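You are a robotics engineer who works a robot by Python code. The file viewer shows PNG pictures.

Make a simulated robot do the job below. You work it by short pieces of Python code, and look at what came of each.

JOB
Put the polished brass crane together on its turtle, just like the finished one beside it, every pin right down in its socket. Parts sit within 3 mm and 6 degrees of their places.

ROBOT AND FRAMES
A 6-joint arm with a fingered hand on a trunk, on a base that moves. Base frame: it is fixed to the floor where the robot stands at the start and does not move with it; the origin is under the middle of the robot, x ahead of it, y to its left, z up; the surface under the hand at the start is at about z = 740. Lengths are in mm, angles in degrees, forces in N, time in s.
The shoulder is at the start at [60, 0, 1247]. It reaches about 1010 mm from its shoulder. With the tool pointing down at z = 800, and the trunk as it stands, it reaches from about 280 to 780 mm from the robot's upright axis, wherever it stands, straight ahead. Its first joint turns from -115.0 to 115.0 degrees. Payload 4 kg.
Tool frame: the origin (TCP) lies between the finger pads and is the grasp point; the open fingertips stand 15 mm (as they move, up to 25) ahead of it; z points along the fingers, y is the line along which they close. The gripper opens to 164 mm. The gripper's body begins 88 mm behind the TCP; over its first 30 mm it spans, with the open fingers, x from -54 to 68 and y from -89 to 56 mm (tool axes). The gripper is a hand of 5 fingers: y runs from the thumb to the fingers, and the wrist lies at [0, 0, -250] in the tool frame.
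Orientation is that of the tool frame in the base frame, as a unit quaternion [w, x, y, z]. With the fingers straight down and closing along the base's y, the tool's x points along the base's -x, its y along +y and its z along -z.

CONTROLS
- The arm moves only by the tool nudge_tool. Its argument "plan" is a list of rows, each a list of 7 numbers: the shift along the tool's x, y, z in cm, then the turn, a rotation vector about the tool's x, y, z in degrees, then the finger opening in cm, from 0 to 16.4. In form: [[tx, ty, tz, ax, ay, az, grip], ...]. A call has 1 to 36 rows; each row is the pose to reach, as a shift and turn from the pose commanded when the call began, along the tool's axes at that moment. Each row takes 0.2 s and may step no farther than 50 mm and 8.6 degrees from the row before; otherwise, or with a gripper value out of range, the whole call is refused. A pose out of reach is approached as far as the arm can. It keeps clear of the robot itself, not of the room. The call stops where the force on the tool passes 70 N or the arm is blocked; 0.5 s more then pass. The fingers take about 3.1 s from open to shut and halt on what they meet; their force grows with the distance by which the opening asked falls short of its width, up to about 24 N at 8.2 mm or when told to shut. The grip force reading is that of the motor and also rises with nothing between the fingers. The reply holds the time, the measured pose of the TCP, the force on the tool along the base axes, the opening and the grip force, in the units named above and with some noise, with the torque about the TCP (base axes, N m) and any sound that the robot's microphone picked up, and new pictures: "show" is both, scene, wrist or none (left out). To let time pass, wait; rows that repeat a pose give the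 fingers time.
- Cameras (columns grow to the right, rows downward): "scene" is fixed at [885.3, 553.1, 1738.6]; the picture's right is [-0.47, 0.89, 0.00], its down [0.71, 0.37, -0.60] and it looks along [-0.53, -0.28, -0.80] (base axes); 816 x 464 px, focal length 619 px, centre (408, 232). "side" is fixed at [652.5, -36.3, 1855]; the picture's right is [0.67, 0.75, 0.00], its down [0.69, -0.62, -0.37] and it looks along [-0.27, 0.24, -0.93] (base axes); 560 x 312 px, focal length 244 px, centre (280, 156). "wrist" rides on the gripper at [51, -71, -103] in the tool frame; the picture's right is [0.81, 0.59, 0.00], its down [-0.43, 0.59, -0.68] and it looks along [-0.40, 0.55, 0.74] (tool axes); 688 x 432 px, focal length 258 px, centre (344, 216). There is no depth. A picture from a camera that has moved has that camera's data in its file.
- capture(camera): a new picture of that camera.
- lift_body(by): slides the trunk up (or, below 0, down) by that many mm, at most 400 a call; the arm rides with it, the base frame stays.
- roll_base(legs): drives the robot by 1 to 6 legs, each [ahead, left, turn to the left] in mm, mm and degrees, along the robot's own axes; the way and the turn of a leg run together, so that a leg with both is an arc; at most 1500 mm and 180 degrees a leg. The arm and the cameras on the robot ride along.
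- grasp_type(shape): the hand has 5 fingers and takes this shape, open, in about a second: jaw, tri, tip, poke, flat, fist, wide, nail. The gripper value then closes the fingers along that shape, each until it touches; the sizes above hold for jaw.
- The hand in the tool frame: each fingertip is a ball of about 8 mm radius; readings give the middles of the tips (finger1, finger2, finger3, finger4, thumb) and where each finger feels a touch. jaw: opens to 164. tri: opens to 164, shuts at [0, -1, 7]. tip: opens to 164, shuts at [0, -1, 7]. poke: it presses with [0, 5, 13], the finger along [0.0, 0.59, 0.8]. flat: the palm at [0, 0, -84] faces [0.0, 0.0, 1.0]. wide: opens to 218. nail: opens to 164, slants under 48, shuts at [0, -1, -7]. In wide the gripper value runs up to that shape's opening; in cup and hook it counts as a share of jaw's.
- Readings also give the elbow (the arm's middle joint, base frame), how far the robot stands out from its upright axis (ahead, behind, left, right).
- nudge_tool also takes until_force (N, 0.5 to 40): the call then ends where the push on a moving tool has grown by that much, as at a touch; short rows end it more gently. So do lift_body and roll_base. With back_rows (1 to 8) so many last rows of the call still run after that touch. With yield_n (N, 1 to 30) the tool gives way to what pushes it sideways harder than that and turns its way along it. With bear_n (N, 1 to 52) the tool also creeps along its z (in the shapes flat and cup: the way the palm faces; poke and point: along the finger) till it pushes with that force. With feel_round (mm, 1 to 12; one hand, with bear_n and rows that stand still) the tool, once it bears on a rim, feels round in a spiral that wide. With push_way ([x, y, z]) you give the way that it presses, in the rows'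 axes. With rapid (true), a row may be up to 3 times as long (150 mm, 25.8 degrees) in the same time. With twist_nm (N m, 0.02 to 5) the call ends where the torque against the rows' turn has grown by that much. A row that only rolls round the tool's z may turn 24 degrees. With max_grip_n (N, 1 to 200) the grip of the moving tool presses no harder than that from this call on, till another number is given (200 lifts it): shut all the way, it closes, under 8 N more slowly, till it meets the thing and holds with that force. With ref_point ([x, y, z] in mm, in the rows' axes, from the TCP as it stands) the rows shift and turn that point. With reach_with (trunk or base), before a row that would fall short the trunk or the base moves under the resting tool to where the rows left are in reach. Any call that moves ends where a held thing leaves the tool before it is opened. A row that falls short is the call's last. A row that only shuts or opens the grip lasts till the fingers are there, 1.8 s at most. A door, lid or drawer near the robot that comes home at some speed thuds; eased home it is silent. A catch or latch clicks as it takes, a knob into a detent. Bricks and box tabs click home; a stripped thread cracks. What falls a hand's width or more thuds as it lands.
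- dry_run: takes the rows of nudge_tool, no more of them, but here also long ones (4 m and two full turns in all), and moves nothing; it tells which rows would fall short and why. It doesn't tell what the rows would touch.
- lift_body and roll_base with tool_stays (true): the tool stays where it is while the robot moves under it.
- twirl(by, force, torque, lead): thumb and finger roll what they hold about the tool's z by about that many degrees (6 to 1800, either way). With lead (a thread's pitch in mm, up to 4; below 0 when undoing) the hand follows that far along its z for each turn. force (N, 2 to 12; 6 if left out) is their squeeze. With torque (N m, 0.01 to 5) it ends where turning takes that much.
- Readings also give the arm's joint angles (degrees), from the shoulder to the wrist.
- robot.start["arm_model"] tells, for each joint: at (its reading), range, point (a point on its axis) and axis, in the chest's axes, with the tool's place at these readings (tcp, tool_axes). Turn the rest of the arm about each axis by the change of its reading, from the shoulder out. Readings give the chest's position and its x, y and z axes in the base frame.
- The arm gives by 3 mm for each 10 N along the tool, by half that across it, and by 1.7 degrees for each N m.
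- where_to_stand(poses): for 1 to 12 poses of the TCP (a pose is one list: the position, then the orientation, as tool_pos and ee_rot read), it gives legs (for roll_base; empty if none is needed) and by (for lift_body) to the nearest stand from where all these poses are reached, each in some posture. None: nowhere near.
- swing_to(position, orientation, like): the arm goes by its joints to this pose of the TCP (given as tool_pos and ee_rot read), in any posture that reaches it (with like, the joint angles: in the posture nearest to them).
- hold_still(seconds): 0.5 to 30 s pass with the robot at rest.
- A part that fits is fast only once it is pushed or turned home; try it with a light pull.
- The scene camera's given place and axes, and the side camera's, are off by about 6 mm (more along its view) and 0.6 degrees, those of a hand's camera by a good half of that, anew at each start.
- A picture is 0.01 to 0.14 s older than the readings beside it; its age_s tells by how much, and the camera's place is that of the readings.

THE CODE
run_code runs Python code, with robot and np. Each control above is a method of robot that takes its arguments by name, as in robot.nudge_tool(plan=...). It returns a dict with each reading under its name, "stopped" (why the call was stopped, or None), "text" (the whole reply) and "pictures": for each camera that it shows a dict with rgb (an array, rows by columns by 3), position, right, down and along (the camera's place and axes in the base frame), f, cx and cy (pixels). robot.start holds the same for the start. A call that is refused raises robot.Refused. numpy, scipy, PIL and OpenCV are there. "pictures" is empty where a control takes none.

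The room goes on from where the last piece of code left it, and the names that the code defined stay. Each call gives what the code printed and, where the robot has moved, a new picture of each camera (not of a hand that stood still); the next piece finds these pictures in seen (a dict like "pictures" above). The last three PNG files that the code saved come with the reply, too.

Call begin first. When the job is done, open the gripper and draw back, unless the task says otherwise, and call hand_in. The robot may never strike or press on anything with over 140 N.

Request:
begin()

```text
The code runs in /workdir/runs/start0.
t: 0.0
tool_pos: [422.3, 234.8, 980.1]
ee_rot: [-0.001, 0.0, 1.0, -0.001]
force: [0.0, 0.1, 0.1]
wrist_torque: [0.0, -0.02, -0.01]
finger_gap: 164.0
grasp_force: 0.1
shape: jaw
fingertips: [[85.6, -27.9, 7.4], [52.4, 73.1, 7.0], [-52.6, 73.1, 7.3], [-85.0, -28.7, 7.2], [0.1, -89.9, 7.5]]
joint angles: [-32.9, 24.2, 0.0, 123.4, 0.1, 32.4, -57.2]
elbow: [211.9, 97.2, 1550.8]
trunk travel left (down, up): [-775.0, 215.0]
robot x, y, heading: [1.6, -0.4, 0.2]
stands out: [519.0, 308.0, 320.0, 308.0]
chest position: [0.3, 1.9, 1246.1]
chest axes: [[1.0, 0.0, -0.001], [0.0, 1.0, -0.0018], [0.001, 0.0018, 1.0]]
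at 0 s; pictures: scene, wrist, side
```

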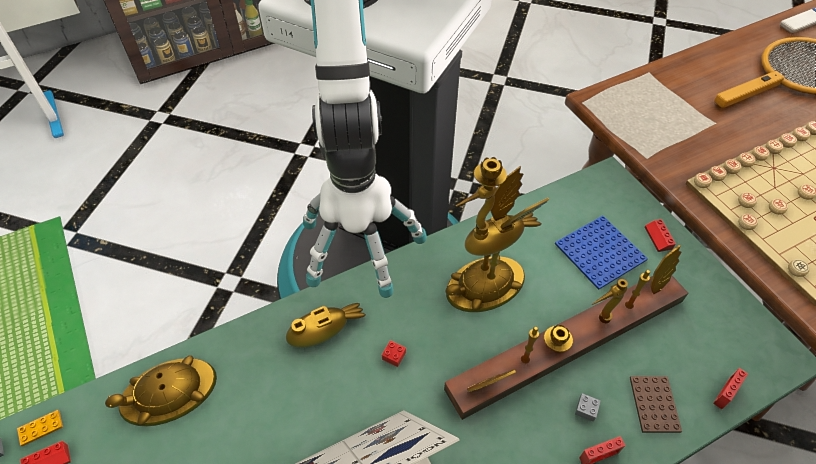

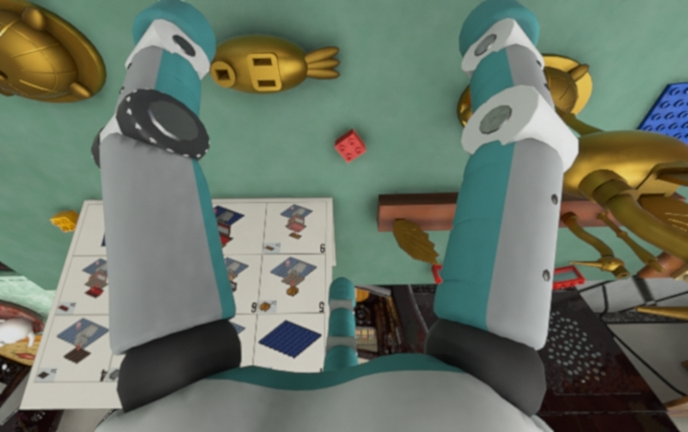

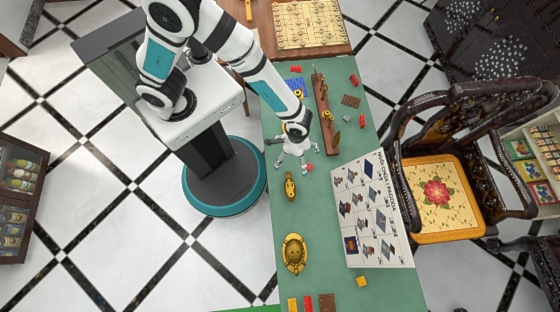

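```python
import numpy as np, cv2, json, time, os
from PIL import Image
s=robot.start
for k,v in s.items():
    if k!='pictures': print(k, v if k!='text' else '')
for k,p in s['pictures'].items():
    print(k,{a:(b if a!='rgb' else b.shape) for a,b in p.items()})
def crop(p,box,scale,name):
    rgb=p['rgb'] if isinstance(p,dict) else p
    im=Image.fromarray(rgb).crop(box)
    im=im.resize((int(im.width*scale),int(im.height*scale)),Image.BICUBIC)
    im.save(name); return im
P=s['pictures']
crop(P['scene'],(420,140,700,430),4,'a.png')
crop(P['scene'],(90,280,420,440),4,'b.png')
print(os.getcwd(), os.listdir('.'))
print([m for m in dir(robot) if not m.startswith('_')])
```

```text
stopped None
text 
t 0.0
tool_pos [422.3, 234.8, 980.1]
ee_rot [-0.001, 0.0, 1.0, -0.001]
force [0.0, 0.1, 0.1]
wrist_torque [0.0, -0.02, -0.01]
finger_gap 164.0
grasp_force 0.1
shape jaw
fingertips [[85.6, -27.9, 7.4], [52.4, 73.1, 7.0], [-52.6, 73.1, 7.3], [-85.0, -28.7, 7.2], [0.1, -89.9, 7.5]]
joint angles [-32.9, 24.2, 0.0, 123.4, 0.1, 32.4, -57.2]
elbow [211.9, 97.2, 1550.8]
trunk travel left (down, up) [-775.0, 215.0]
robot x, y, heading [1.6, -0.4, 0.2]
stands out [519.0, 308.0, 320.0, 308.0]
chest position [0.3, 1.9, 1246.1]
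chest axes [[1.0, 0.0, -0.001], [0.0, 1.0, -0.0018], [0.001, 0.0018, 1.0]]
arm_model {'at': [-32.88, 24.23, 0.0, 123.37, 0.06, 32.37, -57.17], 'range': [[-112.0, 112.0], [-18.0, 155.0], [0.0, 0.0], [2.0, 147.0], [-164.0, 164.0], [-81.0, 81.0], [-172.0, 172.0]], 'point': [[58.8, -2.0, -99.6], [58.7, -2.2, 0.4], [95.1, 21.2, 97.0], [209.8, 95.2, 306.4], [295.8, 150.8, 218.2], [419.7, 231.2, -13.6], [419.8, 231.4, -83.6]], 'axis': [[0.001, 0.0018, -1.0], [-0.5429, 0.8398, 0.0009], [0.0, 0.0, 0.0], [-0.5429, 0.8398, 0.0009], [0.4509, 0.2924, -0.8434], [-0.5422, 0.8403, 0.0015], [0.0011, 0.0025, -1.0]], 'slides': [False, False, False, False, False, False, False], 'tcp': [420.0, 231.8, -263.6], 'tool_axes': [[-1.0, -0.0001, -0.0011], [-0.0001, 1.0, 0.0025], [0.0011, 0.0025, -1.0]]}
scene {'position': array([ 885.3,  553.1, 1738.6]), 'right': array([-0.4655,  0.885 ,  0.    ]), 'down': array([ 0.7077,  0.3722, -0.6005]), 'along': array([-0.5315, -0.2795, -0.7996]), 'f': 619.3, 'cx': 408.0, 'cy': 232.0, 'age_s': 0.045, 'rgb': (464, 816, 3)}
wrist {'position': array([ 371.1,  164. , 1085. ]), 'right': array([-0.8094,  0.5871,  0.0015]), 'down': array([0.4337, 0.5962, 0.6757]), 'along': array([ 0.3958,  0.5476, -0.7373]), 'f': 257.6, 'cx': 344.0, 'cy': 216.0, 'age_s': 0.045, 'rgb': (432, 688, 3)}
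side {'position': array([ 652.5,  -36.3, 1855. ]), 'right': array([0.6656, 0.7463, 0.    ]), 'down': array([ 0.6946, -0.6195, -0.3658]), 'along': array([-0.273 ,  0.2435, -0.9307]), 'f': 244.0, 'cx': 280.0, 'cy': 156.0, 'age_s': 0.041, 'rgb': (312, 560, 3)}
/workdir/runs/start0 ['now.json', '.link', '.new', 'a.png', '.mark', '.shown', 'printed.txt', 'pics', 'b.png']
['Refused', 'start']
at 0 s; pictures: a.png, b.png
```

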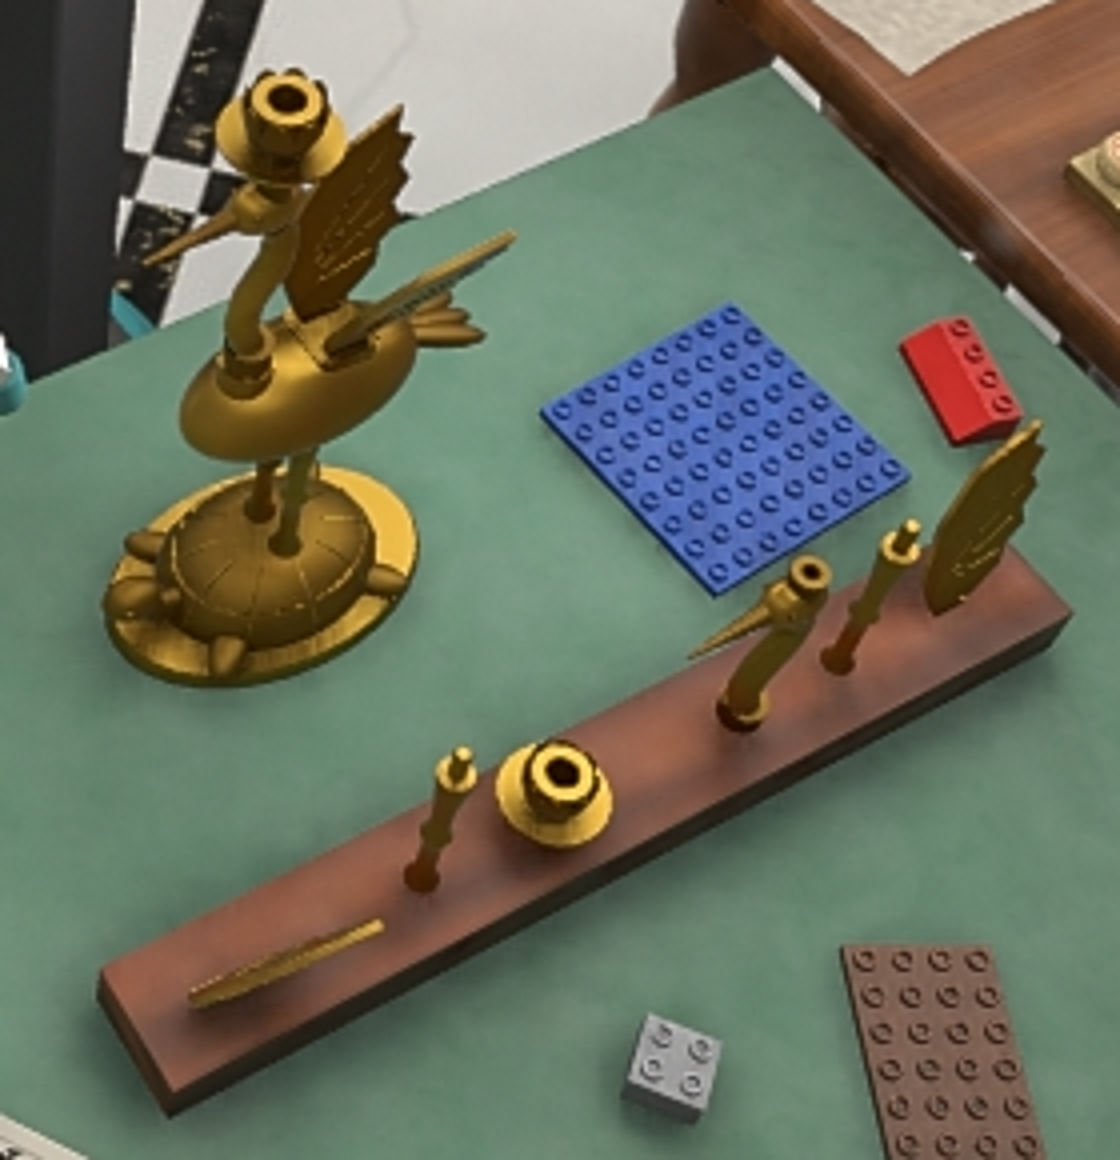

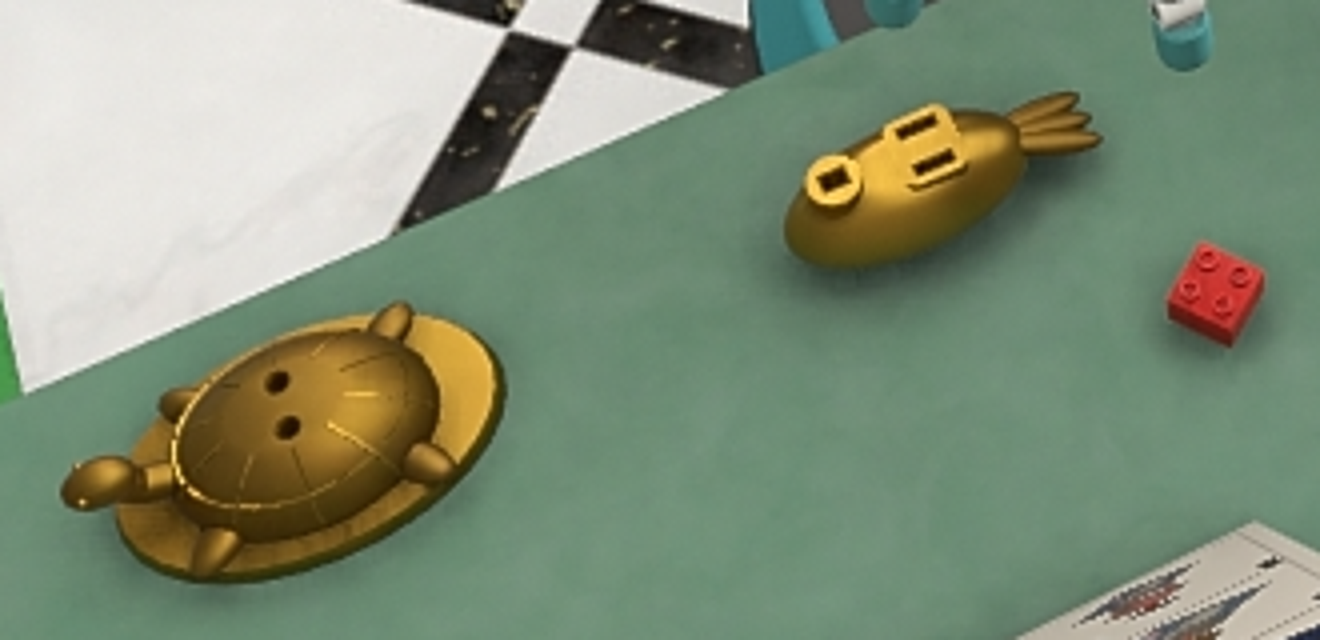

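```python
from scipy.spatial.transform import Rotation as Rot
import pickle
np.set_printoptions(precision=2,suppress=True,linewidth=160)
def ray(p,u,v):
    d=np.array(p['along'])+np.array(p['right'])*(u-p['cx'])/p['f']+np.array(p['down'])*(v-p['cy'])/p['f']
    return np.array(p['position'],float),d/np.linalg.norm(d)
def onz(p,u,v,z):
    o,d=ray(p,u,v); return o+d*(z-o[2])/d[2]
def proj(p,X):
    X=np.asarray(X,float)-np.array(p['position'])
    z=X@np.array(p['along'])
    return np.stack([p['cx']+p['f']*(X@np.array(p['right']))/z,p['cy']+p['f']*(X@np.array(p['down']))/z],-1)
def tri(obs):
    A=np.zeros((3,3));b=np.zeros(3)
    for p,u,v in obs:
        o,d=ray(p,u,v);M=np.eye(3)-np.outer(d,d);A+=M;b+=M@o
    X=np.linalg.solve(A,b)
    return X,[np.round(proj(p,X)-[u,v],1).tolist() for p,u,v in obs]
def q2R(q): return Rot.from_quat([q[1],q[2],q[3],q[0]]).as_matrix()
def R2q(R):
    q=Rot.from_matrix(R).as_quat(); return [q[3],q[0],q[1],q[2]]
S=P['scene']
for n,(u,v,z) in dict(turtle_h1=(159.3,375.5,785),turtle_h2=(162,386.7,785),body_neck=(298.3,325,790),body_w1=(319,311,785),body_w2=(323.5,320.5,785),tail=(363,309,770),
   rackc1=(445,382.5,765),rackc2=(463,413,765),rackc3=(688,293,765),wingA=(470,389,765),legA=(525.5,360,765),cup=(557,341,775),neck=(605.5,318,765),legB=(629.5,305,765),wingB=(656,291,765),
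   ref_l1=(485.5,267,785),ref_l2=(491,276,785),red=(394,351,760),tabcorner=(612,157,740),tabc2=(816,368,740),tabedge=(95,377,740)).items():
    print(n,onz(S,u,v,z))
print(tri([(S,298.3,325),(P['wrist'],222,73)]))
print(tri([(S,394,350),(P['wrist'],350,146)]))
crop(P['side'],(250,50,430,300),5,'a.png')
crop(P['wrist'],(0,0,688,432),2,'b.png')
```

```text
turtle_h1 [701.86  -4.24 785.  ]
turtle_h2 [714.77  12.77 785.  ]
body_neck [519.87 147.58 790.  ]
body_w1 [477.91 162.17 785.  ]
body_w2 [490.2  179.31 785.  ]
tail [431.41 223.47 770.  ]
rackc1 [486.47 412.88 765.  ]
rackc2 [519.86 461.12 765.  ]
rackc3 [123.13 731.43 765.  ]
wingA [477.49 454.35 765.  ]
legA [386.18 516.57 765.  ]
cup [332.94 551.97 775.  ]
neck [243.93 613.1  765.  ]
legB [197.85 643.6  765.  ]
wingB [146.14 678.5  765.  ]
ref_l1 [256.36 384.11 785.  ]
ref_l2 [269.84 400.88 785.  ]
red [473.54 309.26 760.  ]
tabcorner [-173.29  507.69  740.  ]
tabc2 [153.33 966.15 740.  ]
tabedge [ 746.66 -126.27  740.  ]
(array([517.24, 146.28, 784.11]), [[0.7, 0.1], [-1.2, -0.6]])
(array([466.48, 307.41, 750.71]), [[1.1, -0.4], [-1.4, -0.3]])
at 0 s; pictures: a.png, b.png
```

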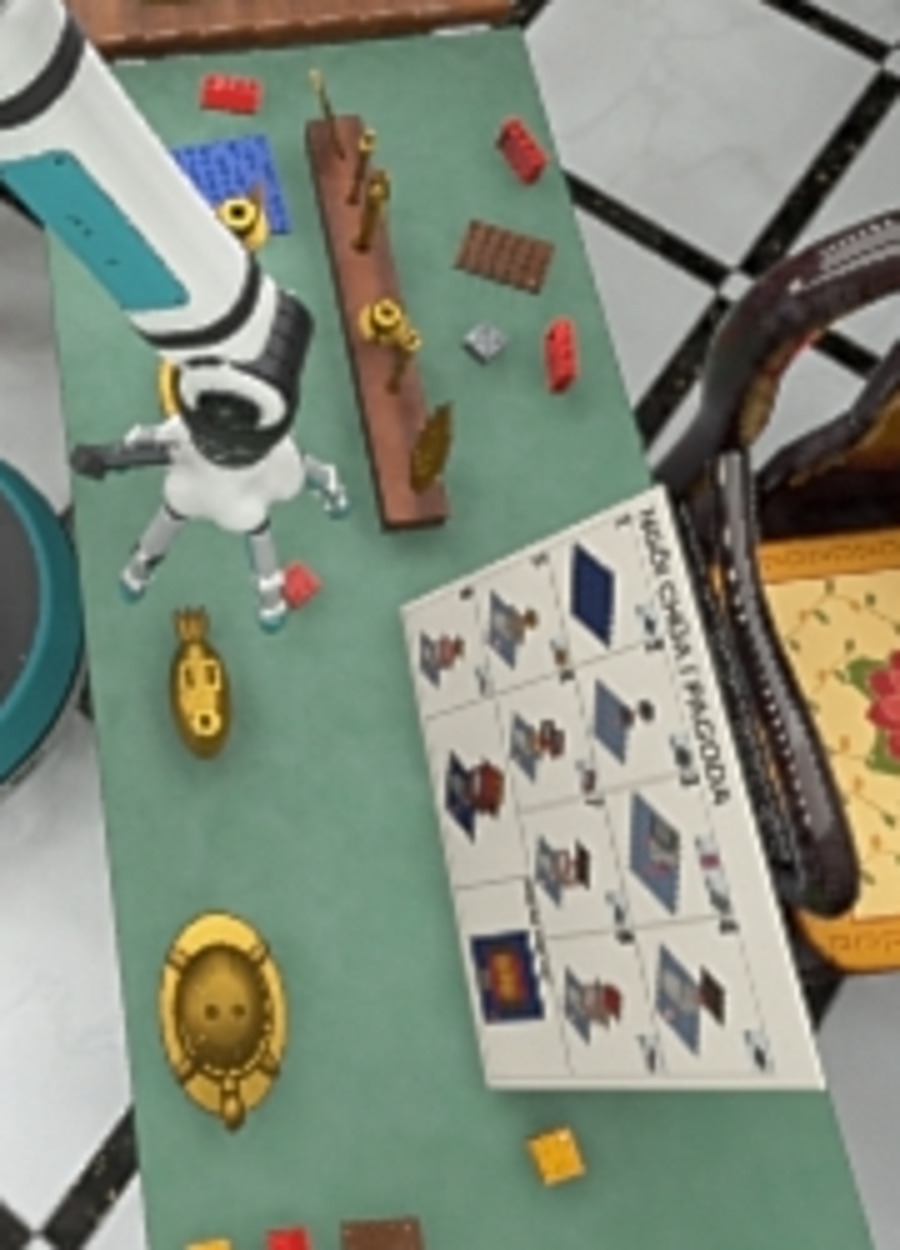

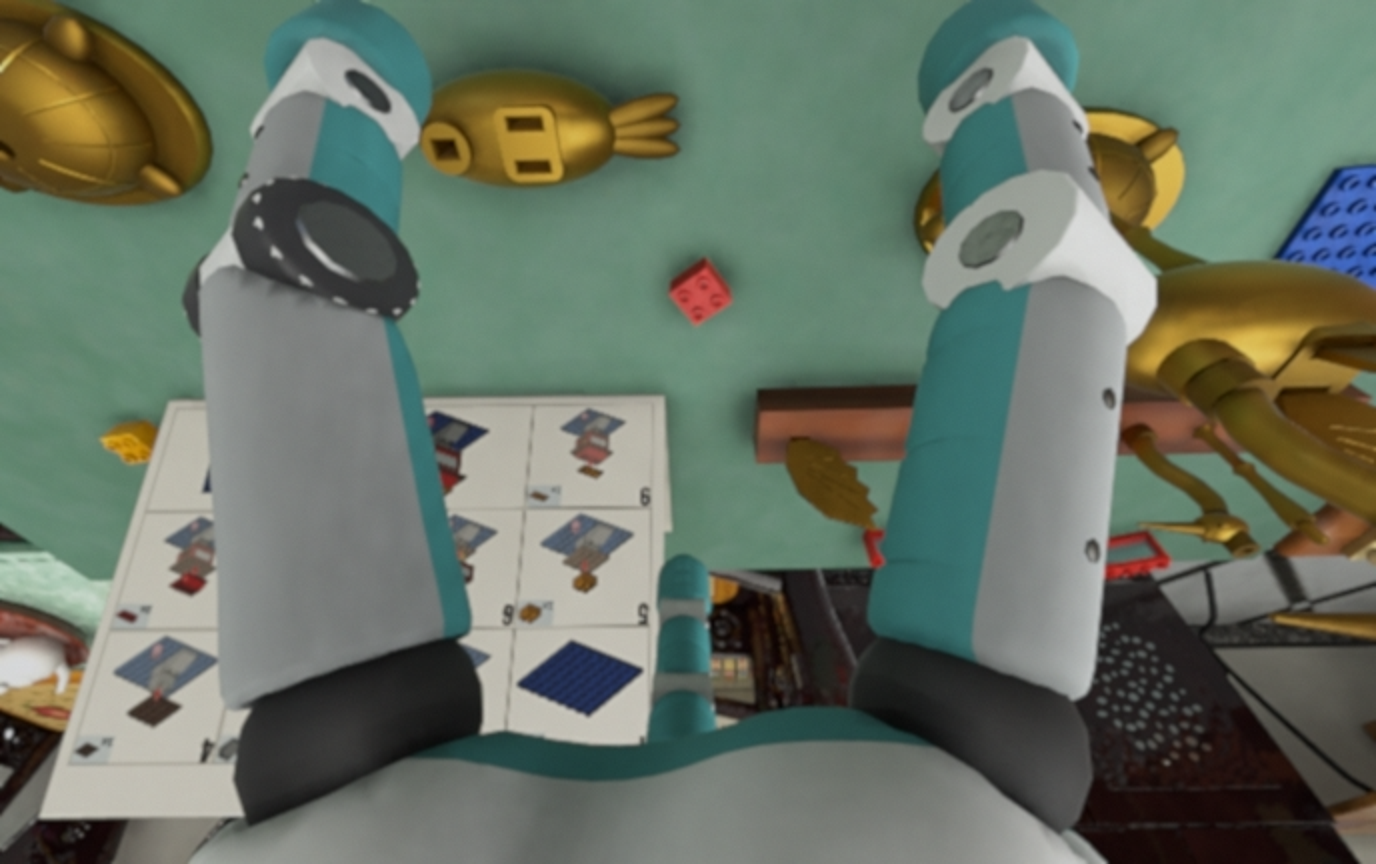

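```python
print(tri([(S,492,164),(P['side'],297.5,92.5)]))
last=dict(robot.start)
LOG=[]
def upd(r):
    global last
    if 'tool_pos' in r: last=r
    return r
def pose(r=None):
    r=r or last
    q=np.array(r['ee_rot'],float); q/=np.linalg.norm(q)
    return np.array(r['tool_pos'],float),q2R(q)
def brief(r):
    print('t',r.get('t'),'pos',r['tool_pos'],'q',r['ee_rot'],'F',r['force'],'T',r['wrist_torque'],'gap',r['finger_gap'],'gf',r['grasp_force'],'stop',r['stopped'])
r=upd(robot.lift_body(by=120)); print(r['text'])
r=robot.capture(camera='wrist'); print(r.keys()); print(r['text'])
ims=[]
for sh in ['tip','tri','wide']:
    r=upd(robot.grasp_type(shape=sh)); print(sh,r['fingertips'],r['finger_gap'])
    c=robot.capture(camera='wrist')['pictures']['wrist']; ims.append(c['rgb'])
Image.fromarray(np.vstack(ims)).save('a.png')
```

```text
(array([ 287.39,  378.02, 1093.13]), [[2.5, -2.6], [0.3, 1.4]])
t: 2.0
tool_pos: [422.9, 236.3, 1100.7]
ee_rot: [-0.001, 0.0, 1.0, -0.001]
force: [0.4, -1.1, 0.3]
wrist_torque: [0.02, 0.01, -0.01]
finger_gap: 164.0
grasp_force: 0.0
shape: jaw
fingertips: [[85.6, -27.9, 7.4], [52.4, 73.1, 7.0], [-52.6, 73.1, 7.3], [-85.0, -28.7, 7.2], [0.1, -89.9, 7.5]]
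joint angles: [-32.9, 24.4, 0.0, 123.3, 0.0, 32.4, -57.1]
elbow: [214.3, 98.5, 1672.6]
trunk travel left (down, up): [-895.0, 95.0]
robot x, y, heading: [1.6, -0.4, 0.2]
stands out: [519.0, 308.0, 321.0, 308.0]
chest position: [2.4, 1.9, 1367.3]
chest axes: [[1.0, 0.0, -0.0011], [0.0, 1.0, -0.0018], [0.0011, 0.0018, 1.0]]
dict_keys(['stopped', 'text', 'taken', 'pictures'])
taken
tip [[110.7, -36.4, -9.3], [52.4, 73.1, 7.0], [-52.6, 73.1, 7.3], [-111.0, -35.9, -9.3], [0.1, -89.9, 7.5]] 164.0
tri [[112.1, -37.4, -11.3], [52.4, 73.1, 7.0], [-52.6, 73.1, 7.3], [-112.4, -36.9, -10.9], [0.1, -89.9, 7.5]] 164.0
wide [[112.1, -37.4, -11.3], [68.7, 96.0, -10.6], [-68.5, 96.1, -10.9], [-112.4, -36.9, -10.9], [0.3, -116.9, -13.7]] 217.9
at 5 s; pictures: scene, wrist, side, a.png
```

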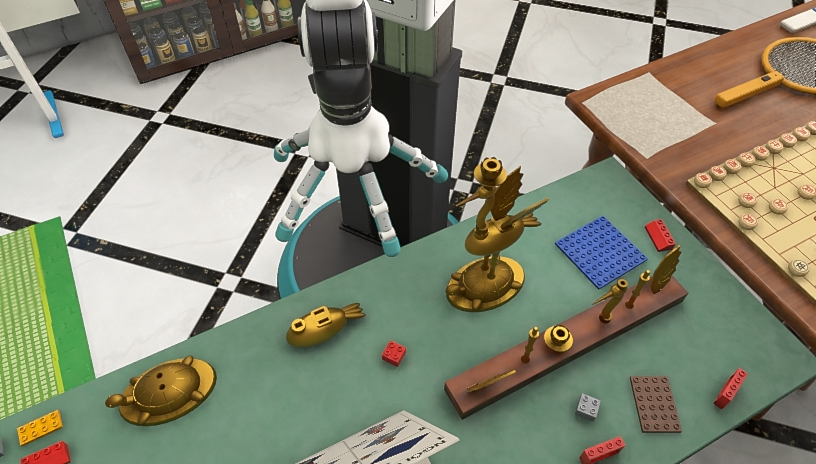

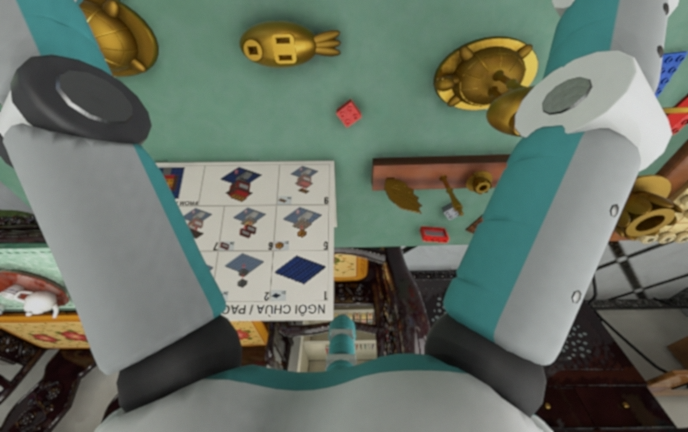

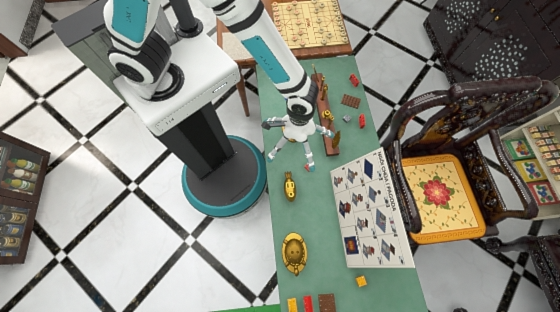

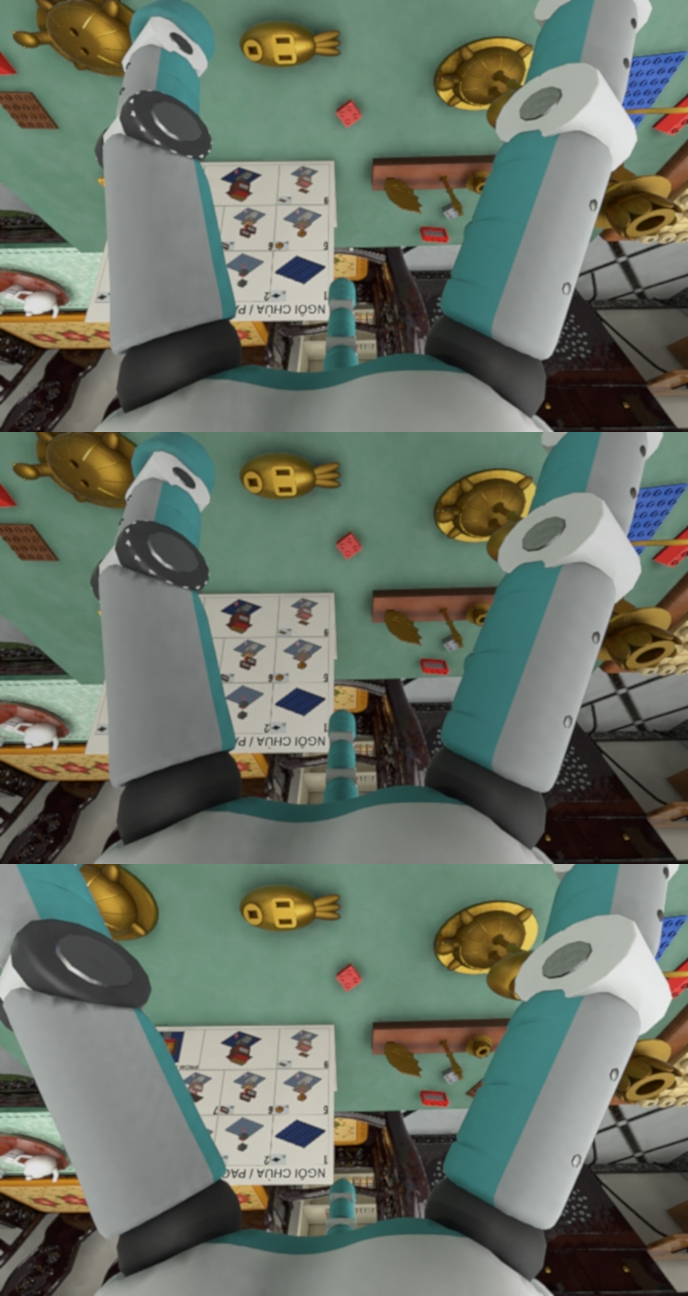

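```python
r=upd(robot.lift_body(by=60)); brief(r)
def grip(g,n=1,**kw):
    r=upd(robot.nudge_tool(plan=[[0,0,0,0,0,0,g/10]]*n,**kw)); return r
ims=[]
for sh in ['tip','tri','jaw','nail']:
    r=upd(robot.grasp_type(shape=sh))
    row=[]
    for g in [60,30,12,0]:
        r=grip(g,3)
        print(sh,g,r['finger_gap'],r['fingertips'],r['grasp_force'])
        if g in (30,0):
            row.append(robot.capture(camera='wrist')['pictures']['wrist']['rgb'])
    ims.append(np.hstack(row))
Image.fromarray(np.vstack(ims)).save('a.png')
print(r['text'])
```

```text
t 6.0 pos [422.4, 235.1, 1160.7] q [-0.001, 0.0, 1.0, -0.001] F [0.9, 0.3, 0.5] T [0.01, 0.02, 0.01] gap 217.9 gf 0.1 stop None
tip 60 60.7 [[112.7, -37.4, -11.1], [21.7, 31.0, 5.8], [-21.9, 31.1, 5.9], [-112.4, -37.0, -10.4], [0.2, -37.8, 6.9]] 0.0
tip 30 30.4 [[112.7, -37.4, -11.1], [14.1, 17.9, 6.6], [-13.8, 17.9, 6.8], [-112.4, -37.0, -10.4], [0.2, -23.1, 6.7]] 0.0
tip 12 11.2 [[111.8, -35.6, -10.1], [7.6, 10.9, 6.5], [-8.2, 11.6, 6.4], [-111.9, -35.7, -10.3], [-0.3, -13.6, 5.5]] 0.0
tip 0 0.0 [[100.0, -32.8, -1.6], [5.0, 4.2, 9.6], [-6.5, 4.8, 10.7], [-101.8, -32.9, -0.7], [0.2, -3.2, 6.0]] 24.3
tri 60 59.0 [[109.9, -34.8, -8.0], [21.9, 31.5, 7.2], [-22.6, 30.6, 5.9], [-109.4, -35.6, -8.3], [1.1, -37.7, 7.0]] 0.1
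tri 30 29.6 [[109.9, -34.8, -8.0], [14.3, 19.3, 7.4], [-12.4, 18.8, 6.2], [-112.6, -36.8, -11.1], [-0.5, -21.9, 7.1]] 0.0
tri 12 11.7 [[109.9, -34.8, -8.0], [7.8, 11.1, 5.5], [-8.2, 11.1, 5.3], [-111.9, -37.7, -11.0], [0.1, -14.0, 7.2]] 0.1
tri 0 0.0 [[101.4, -33.1, -1.3], [5.6, 4.3, 10.2], [-6.0, 4.9, 8.8], [-102.7, -33.4, -2.7], [-0.4, -2.4, 6.1]] 24.1
jaw 60 61.2 [[36.1, -12.0, 5.4], [22.2, 31.5, 6.5], [-21.1, 30.5, 5.9], [-35.7, -11.1, 6.2], [0.3, -38.3, 5.6]] 0.0
jaw 30 30.0 [[21.9, -6.4, 6.7], [14.0, 17.4, 7.4], [-12.9, 18.2, 7.3], [-20.7, -7.2, 7.1], [-0.5, -23.1, 5.7]] 0.0
jaw 12 10.7 [[13.6, -5.7, 7.7], [8.5, 11.1, 7.2], [-8.4, 10.9, 7.2], [-14.2, -3.8, 7.3], [-0.7, -13.5, 6.7]] 0.1
jaw 0 0.1 [[6.6, -2.0, 11.2], [5.0, 7.6, 10.5], [-5.5, 5.8, 11.0], [-8.7, -3.8, 9.2], [0.2, -7.9, 7.3]] 24.4
nail 60 59.8 [[112.8, -35.9, -10.7], [22.2, 30.4, -0.1], [-21.2, 30.5, -0.8], [-111.2, -35.7, -8.8], [0.6, -38.2, 0.7]] 0.2
nail 30 30.6 [[112.8, -35.9, -10.7], [13.8, 17.8, -7.8], [-12.9, 19.0, -8.3], [-107.9, -34.7, -5.8], [-0.8, -23.2, -7.5]] 0.1
nail 12 11.7 [[110.8, -36.7, -9.1], [7.5, 11.1, -6.9], [-8.4, 11.3, -6.6], [-113.7, -37.4, -10.6], [0.5, -13.8, -8.6]] 0.0
nail 0 0.0 [[102.0, -32.9, -1.4], [6.1, 3.4, -4.7], [-5.3, 4.2, -4.4], [-100.9, -33.7, -2.0], [-0.9, -6.6, -5.7]] 24.3
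t: 42.9
tool_pos: [421.0, 234.1, 1161.2]
ee_rot: [-0.001, 0.0, 1.0, -0.001]
force: [-0.6, 0.3, -0.1]
mean force: [-0.16, -0.08, 0.01]
wrist_torque: [-0.02, -0.03, 0.0]
finger_gap: 0.0
grasp_force: 24.3
shape: nail
fingertips: [[102.0, -32.9, -1.4], [6.1, 3.4, -4.7], [-5.3, 4.2, -4.4], [-100.9, -33.7, -2.0], [-0.9, -6.6, -5.7]]
joint angles: [-32.8, 23.9, 0.0, 123.6, 0.0, 32.5, -57.2]
elbow: [209.5, 97.4, 1732.7]
joints allow a turn about the tool's z of: [230.0, -110.0]
trunk travel left (down, up): [-955.0, 35.0]
robot x, y, heading: [1.6, -0.4, 0.2]
stands out: [536.0, 308.0, 308.0, 308.0]
chest position: [1.5, 3.1, 1426.1]
chest axes: [[1.0, 0.0, -0.001], [0.0, 1.0, -0.0018], [0.001, 0.0018, 1.0]]
at 43 s; pictures: scene, wrist, side, a.png
```

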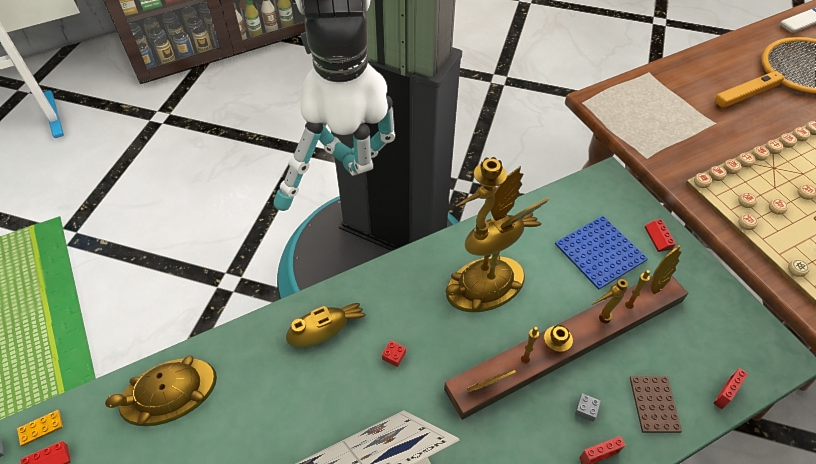

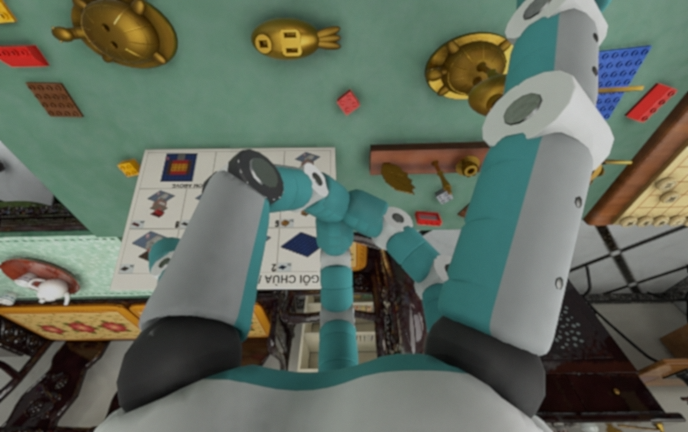

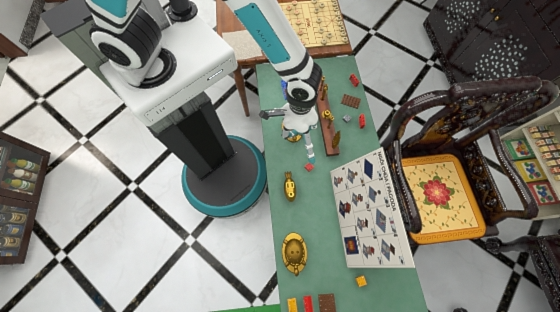

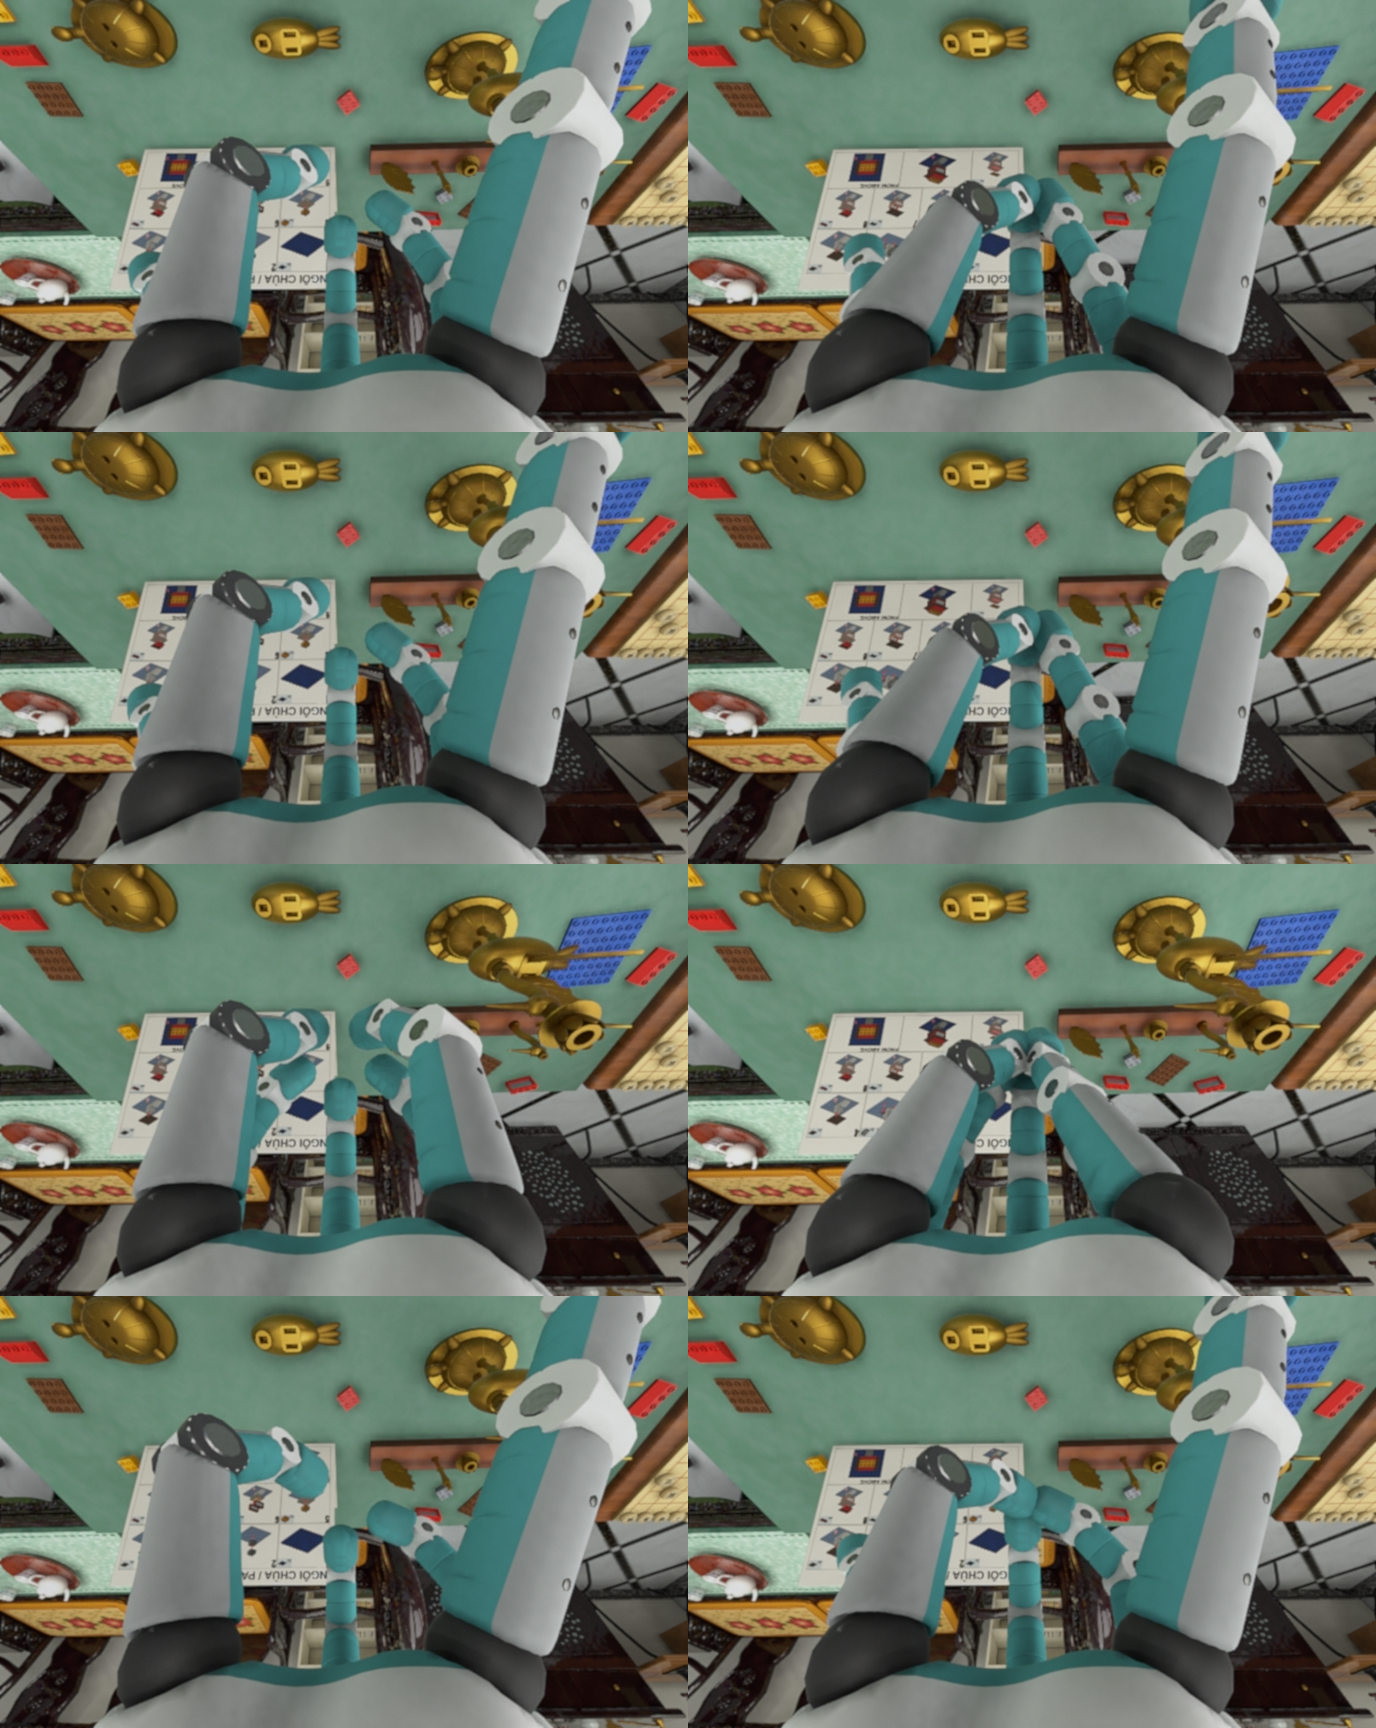

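```python
r=upd(robot.grasp_type(shape='jaw')); r=grip(14,3)
for i in range(8):
    r=upd(robot.hold_still(seconds=0.5)); c=robot.capture(camera='wrist')['pictures']['wrist']
    print(r['tool_pos'],r['ee_rot'],r['joint angles'],r['chest position'],c['position'],c['along'].round(4).tolist(),r['force'])
print(r['text'])
print(open('now.json').read()[:600]); print(os.listdir('pics'))
```

```text
[421.1, 234.1, 1161.3] [-0.001, 0.0, 1.0, -0.001] [-32.8, 23.9, 0.0, 123.6, 0.0, 32.5, -57.2] [1.5, 3.1, 1426.1] [ 370.3  163.4 1265.8] [0.3956, 0.547, -0.7378] [0.6, -0.2, -0.1]
[421.0, 234.1, 1161.3] [-0.001, 0.0, 1.0, -0.001] [-32.8, 23.9, 0.0, 123.6, 0.0, 32.5, -57.2] [1.5, 3.1, 1426.1] [ 370.3  163.4 1265.8] [0.3956, 0.5469, -0.7378] [-0.1, 0.2, -0.5]
[421.0, 234.1, 1161.3] [-0.001, 0.0, 1.0, -0.001] [-32.8, 23.9, 0.0, 123.6, 0.0, 32.5, -57.2] [1.5, 3.1, 1426.1] [ 370.3  163.4 1265.8] [0.3956, 0.5469, -0.7378] [-0.2, -0.4, -0.3]
[421.0, 234.1, 1161.3] [-0.001, 0.0, 1.0, -0.001] [-32.8, 23.9, 0.0, 123.6, 0.0, 32.5, -57.2] [1.5, 3.1, 1426.1] [ 370.3  163.4 1265.8] [0.3956, 0.5469, -0.7378] [0.0, 0.1, -0.1]
[421.0, 234.1, 1161.2] [-0.001, 0.0, 1.0, -0.001] [-32.8, 23.9, 0.0, 123.6, 0.0, 32.5, -57.2] [1.5, 3.1, 1426.1] [ 370.3  163.4 1265.8] [0.3956, 0.5469, -0.7378] [-0.3, 0.1, 0.2]
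[421.0, 234.1, 1161.2] [-0.001, 0.0, 1.0, -0.001] [-32.8, 23.9, 0.0, 123.6, 0.0, 32.5, -57.2] [1.5, 3.1, 1426.1] [ 370.3  163.4 1265.8] [0.3956, 0.5469, -0.7378] [1.2, -0.5, -0.1]
[421.0, 234.1, 1161.2] [-0.001, 0.0, 1.0, -0.001] [-32.8, 23.9, 0.0, 123.6, 0.0, 32.5, -57.2] [1.5, 3.1, 1426.1] [ 370.3  163.4 1265.8] [0.3956, 0.5469, -0.7378] [0.2, -0.2, -0.6]
[421.0, 234.1, 1161.2] [-0.001, 0.0, 1.0, -0.001] [-32.8, 23.9, 0.0, 123.6, 0.0, 32.5, -57.2] [1.5, 3.1, 1426.1] [ 370.3  163.4 1265.8] [0.3956, 0.5469, -0.7378] [-0.2, 0.0, 0.3]
t: 51.7
tool_pos: [421.0, 234.1, 1161.2]
ee_rot: [-0.001, 0.0, 1.0, -0.001]
force: [-0.2, 0.0, 0.3]
mean force: [-0.25, 0.09, -0.29]
wrist_torque: [-0.02, 0.0, 0.0]
finger_gap: 14.0
grasp_force: 0.1
shape: jaw
fingertips: [[13.9, -4.8, 6.6], [8.8, 12.1, 6.6], [-9.5, 11.5, 6.5], [-13.2, -4.4, 6.6], [-0.2, -15.6, 7.2]]
joint angles: [-32.8, 23.9, 0.0, 123.6, 0.0, 32.5, -57.2]
elbow: [209.5, 97.4, 1732.7]
trunk travel left (down, up): [-955.0, 35.0]
robot x, y, heading: [1.6, -0.4, 0.2]
stands out: [483.0, 308.0, 308.0, 308.0]
chest position: [1.5, 3.1, 1426.1]
chest axes: [[1.0, 0.0, -0.001], [0.0, 1.0, -0.0018], [0.001, 0.0018, 1.0]]
{"scene": "pics/040_scene", "wrist": "pics/040_wrist", "side": "pics/040_side"}
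['001_scene.png', '040_side.png', '029_wrist.png', '007_wrist.png', '032_wrist.json', '010_side.png', '040_wrist.png', '050_wrist.json', '005_wrist.json', '052_wrist.json', '000_scene.png', '044_wrist.json', '036_wrist.png', '052_wrist.png', '010_scene.png', '046_wrist.json', '010_wrist.png', '009_wrist.png', '007_wrist.json', '040_side.json', '000_wrist.json', '048_wrist.json', '000_scene.json', '018_wrist.json', '005_wrist.png', '001_wrist.json', '029_wrist.json', '025_wrist.json', '039_wrist.json', '054_wrist.json', '054_wrist.png', '032_wrist.png', '001_side.png', '001_side.json', '040_wrist.json', '001_wrist.png', '010_side.json', '048_wrist.png', '022_wrist.json', '000_wrist.png', '044_wrist.png', '056_wrist.json', '036_wrist.json', '040_scene.json', '025_wrist.png', '009_wrist.json', '056_wrist.png', '058_wrist.png', '003_wrist.png', '003_wrist.json', '015_wrist.json', '022_wrist.png', '050_wrist.png', '039_wrist.png', '015_wrist.png', '010_scene.json', '000_side.json', '040_scene.png', '018_wrist.png', '058_wrist.json', '046_wrist.png', '010_wrist.json', '001_scene.json', '000_side.png']
at 52 s; pictures: scene, wrist, side
```

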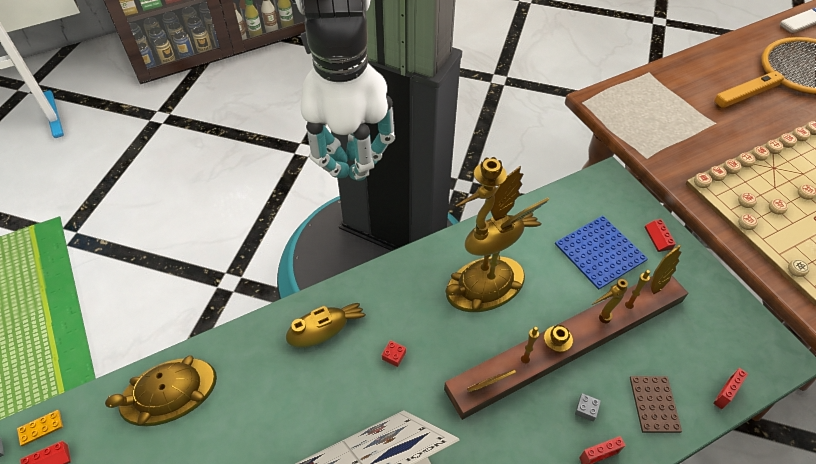

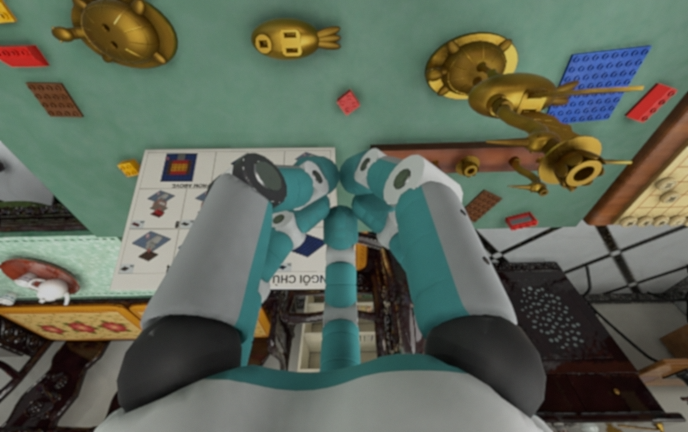

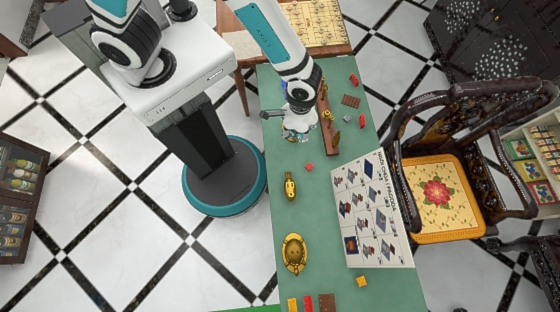

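```python
W0=P['wrist']; SD=P['side']; W1=seen['wrist']
U=np.array([0.82,-0.572,0]);U/=np.linalg.norm(U); V=np.array([-U[1],U[0],0]); Z=np.array([0,0,1.])
def uv(X): X=np.asarray(X,float); return np.stack([X@U,X@V,X[...,2]],-1)
def xy(u,v,z): return U*u+V*v+Z*z
for n,o in dict(c1=[(SD,330.4,171.4),(W0,332,198),(S,404,410),(W1,335,148)],c2=[(SD,347.6,267),(W0,84,201),(W1,144,150)],c3=[(SD,414.6,267.6),(W0,20,408),(W1,112,289)],
    cup=[(S,492,164),(W1,586,172)],beak=[(S,456,206),(W1,487,140)],th1=[(S,159.3,375.5),(W1,103,37)],th2=[(S,162,386.7),(W1,109,48)],
    wingtip1=[(S,548.5,199),(W1,632,162)],wingtip2=[(S,520,166.5),(W1,643,88)]).items():
    X,e=tri(o); print(n,X,uv(X),e)
for n,(u,v,z) in dict(body_neck=(298.3,325,785),wingA=(470,389,765),legA=(525.5,360,765),cup=(557,341,775),neck=(605.5,318,765),legB=(629.5,305,765),wingB=(656,291,765),ref_l1=(485.5,267,785),ref_l2=(491,276,785),red=(394,351,760)).items():
    print(n,uv(onz(S,u,v,z)))
R0=np.diag([-1.,1,-1])
def Rz(a): return Rot.from_euler('z',a,degrees=True).as_matrix()
def Rax(ax,a): return Rot.from_rotvec(np.array(ax,float)/np.linalg.norm(ax)*np.radians(a)).as_matrix()
def Ryaw(a): return Rz(a)@R0
Cpos=np.array([51,-71,-103.])
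p_,R_=pose(); 
Ccam=np.array([W1['right'],W1['down'],W1['along']]).T
print(R_.T@(W1['position']-p_), R_.T@Ccam)
```

```text
c1 [548.14 374.59 743.3 ] [235.26 620.83 743.3 ] [[-0.6, 1.3], [0.1, 1.2], [3.4, -1.2], [-0.2, 0.6]]
c2 [880.87 130.5  753.53] [647.8  610.99 753.53] [[-0.4, 0.4], [-0.6, 1.2], [1.5, -0.1]]
c3 [ 971.91  252.62 1002.83] [ 652.6   763.24 1002.83] [[0.0, -0.1], [1.4, -0.5], [-1.1, 0.1]]
cup [ 279.65  374.13 1082.68] [  15.31  466.84 1082.68] [[1.3, -2.0], [-5.5, -0.5]]
beak [ 325.83  343.77 1019.07] [  70.56  468.37 1019.07] [[2.0, -1.8], [-4.3, -0.5]]
th1 [703.52   0.49 793.47] [576.72 402.9  793.47] [[-0.1, -0.0], [0.2, 0.1]]
th2 [715.39  11.74 786.84] [580.03 418.92 786.84] [[-1.1, -0.4], [1.6, 0.7]]
wingtip1 [ 218.54  460.   1009.6 ] [ -83.93  502.31 1009.6 ] [[6.1, -11.2], [-25.5, -0.5]]
wingtip2 [185.08 393.32 997.77] [-73.22 428.48 997.77] [[1.2, -2.1], [-5.9, 0.5]]
body_neck [341.59 415.62 785.  ]
wingA [131.68 645.83 765.  ]
legA [ 21.19 644.61 765.  ]
cup [-42.72 643.19 775.  ]
neck [-150.7   642.41  765.  ]
legB [-205.95  641.05  765.  ]
wingB [-268.32  640.1   765.  ]
ref_l1 [ -9.5 461.7 785. ]
ref_l2 [ -8.04 483.17 785.  ]
red [211.45 524.57 760.  ]
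[  50.91  -70.91 -104.36] [[ 0.81 -0.43 -0.4 ]
 [ 0.59  0.6   0.55]
 [-0.   -0.68  0.74]]
at 52 s; pictures: none, as the robot has not moved
```

```python
G=14.0
def rows_to(p1,R1,g=None,step=35,astep=6,p0=None,R0_=None,ease=True):
    if p0 is None: p0,R0_=pose()
    g=G if g is None else g
    d=R0_.T@(np.array(p1,float)-p0); rv=Rot.from_matrix(R0_.T@R1).as_rotvec(degrees=True)
    n=max(1,int(np.ceil(max(np.linalg.norm(d)/step,np.linalg.norm(rv)/astep))))
    ts=np.arange(1,n+1)/n
    if ease and n>=2:
        ts=np.concatenate([[0.35/n],ts[:-1],[1-0.35/n,1]])
    return [[*(d*t/10),*(rv*t),g/10] for t in ts]
def go(p1,R1=None,g=None,step=35,astep=6,fix=True,v=True,**kw):
    global G
    if R1 is None: R1=pose()[1]
    if g is not None: G=g
    p1=np.array(p1,float)
    for it in range(8):
        rows=rows_to(p1,R1,G,step,astep)
        more=len(rows)>36
        r=upd(robot.nudge_tool(plan=[[float(x) for x in row] for row in rows[:36]],**kw))
        if r['stopped']: print('STOPPED',r['stopped']); brief(r); return r
        if not more: break
    if fix:
        for it in range(2):
            p,R=pose(); e=np.linalg.norm(p1-p); a=np.degrees(Rot.from_matrix(R.T@R1).magnitude())
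            if e>8 or a>4: print('FAR',e,a,r['text']); break
            if e<0.35 and a<0.3: break
            r=upd(robot.nudge_tool(plan=[[float(x) for x in row] for row in rows_to(p1,R1,G)]*2))
    if v:
        p,R=pose(); print('at uv',uv(p),'err',p-p1,'ang %.2f'%np.degrees(Rot.from_matrix(R.T@R1).magnitude()),'F',r['force'],'gap',r['finger_gap'],'J',r['joint angles'])
    return r
def dry(p1,R1):
    p0,R0_=pose(); d=R0_.T@(np.array(p1,float)-p0); rv=Rot.from_matrix(R0_.T@R1).as_rotvec(degrees=True)
    r=robot.dry_run(plan=[[*map(float,d/10),*map(float,rv),G/10]]); return r['text']
IM={}
def snap(name,cam='wrist',n=1,settle=True):
    if settle: upd(robot.hold_still(seconds=0.5))
    cs=[robot.capture(camera=cam)['pictures'][cam] for i in range(n)]
    c=dict(cs[-1]); 
    if n>1: c['rgb']=np.mean([x['rgb'].astype(float) for x in cs],0).round().astype(np.uint8)
    c['tp'],c['tR']=pose(); c['read']={k:v for k,v in last.items() if k not in('pictures','text')}
    IM[name]=c; pickle.dump(c,open(f'im_{name}.pkl','wb')); return c
r=upd(robot.lift_body(by=-30)); brief(r)
for z in [1130,850,800]:
    print(dry(xy(578,411,z),Ryaw(0)))
r=go(xy(578,440,1000),Ryaw(0))
c=snap('t0',n=3)
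```

```text
t 52.8 pos [421.0, 234.7, 1131.4] q [-0.001, 0.0, 1.0, -0.001] F [-0.1, -0.8, 0.0] T [0.0, 0.0, 0.01] gap 14.0 gf 0.0 stop None
every row is in reach
fingertips at the last pose, as now bent (base frame): [[695.0, 1.0, 1124.0], [700.0, 18.0, 1125.0], [718.0, 18.0, 1125.0], [723.0, 2.0, 1124.0], [709.0, -9.0, 1124.0]]
every row is in reach
fingertips at the last pose, as now bent (base frame): [[696.0, 2.0, 844.0], [701.0, 19.0, 845.0], [719.0, 19.0, 845.0], [724.0, 3.0, 844.0], [710.0, -8.0, 844.0]]
every row is in reach
fingertips at the last pose, as now bent (base frame): [[696.0, 2.0, 794.0], [701.0, 19.0, 795.0], [719.0, 19.0, 795.0], [724.0, 3.0, 794.0], [710.0, -8.0, 794.0]]
at uv [ 577.72  438.84 1001.  ] err [-0.89 -0.79  1.  ] ang 0.11 F [-0.3, -0.6, 0.5] gap 14.0 J [-2.4, 67.2, 0.0, 65.5, 0.1, 47.2, -87.7]
at 58 s; pictures: scene, wrist, side
```

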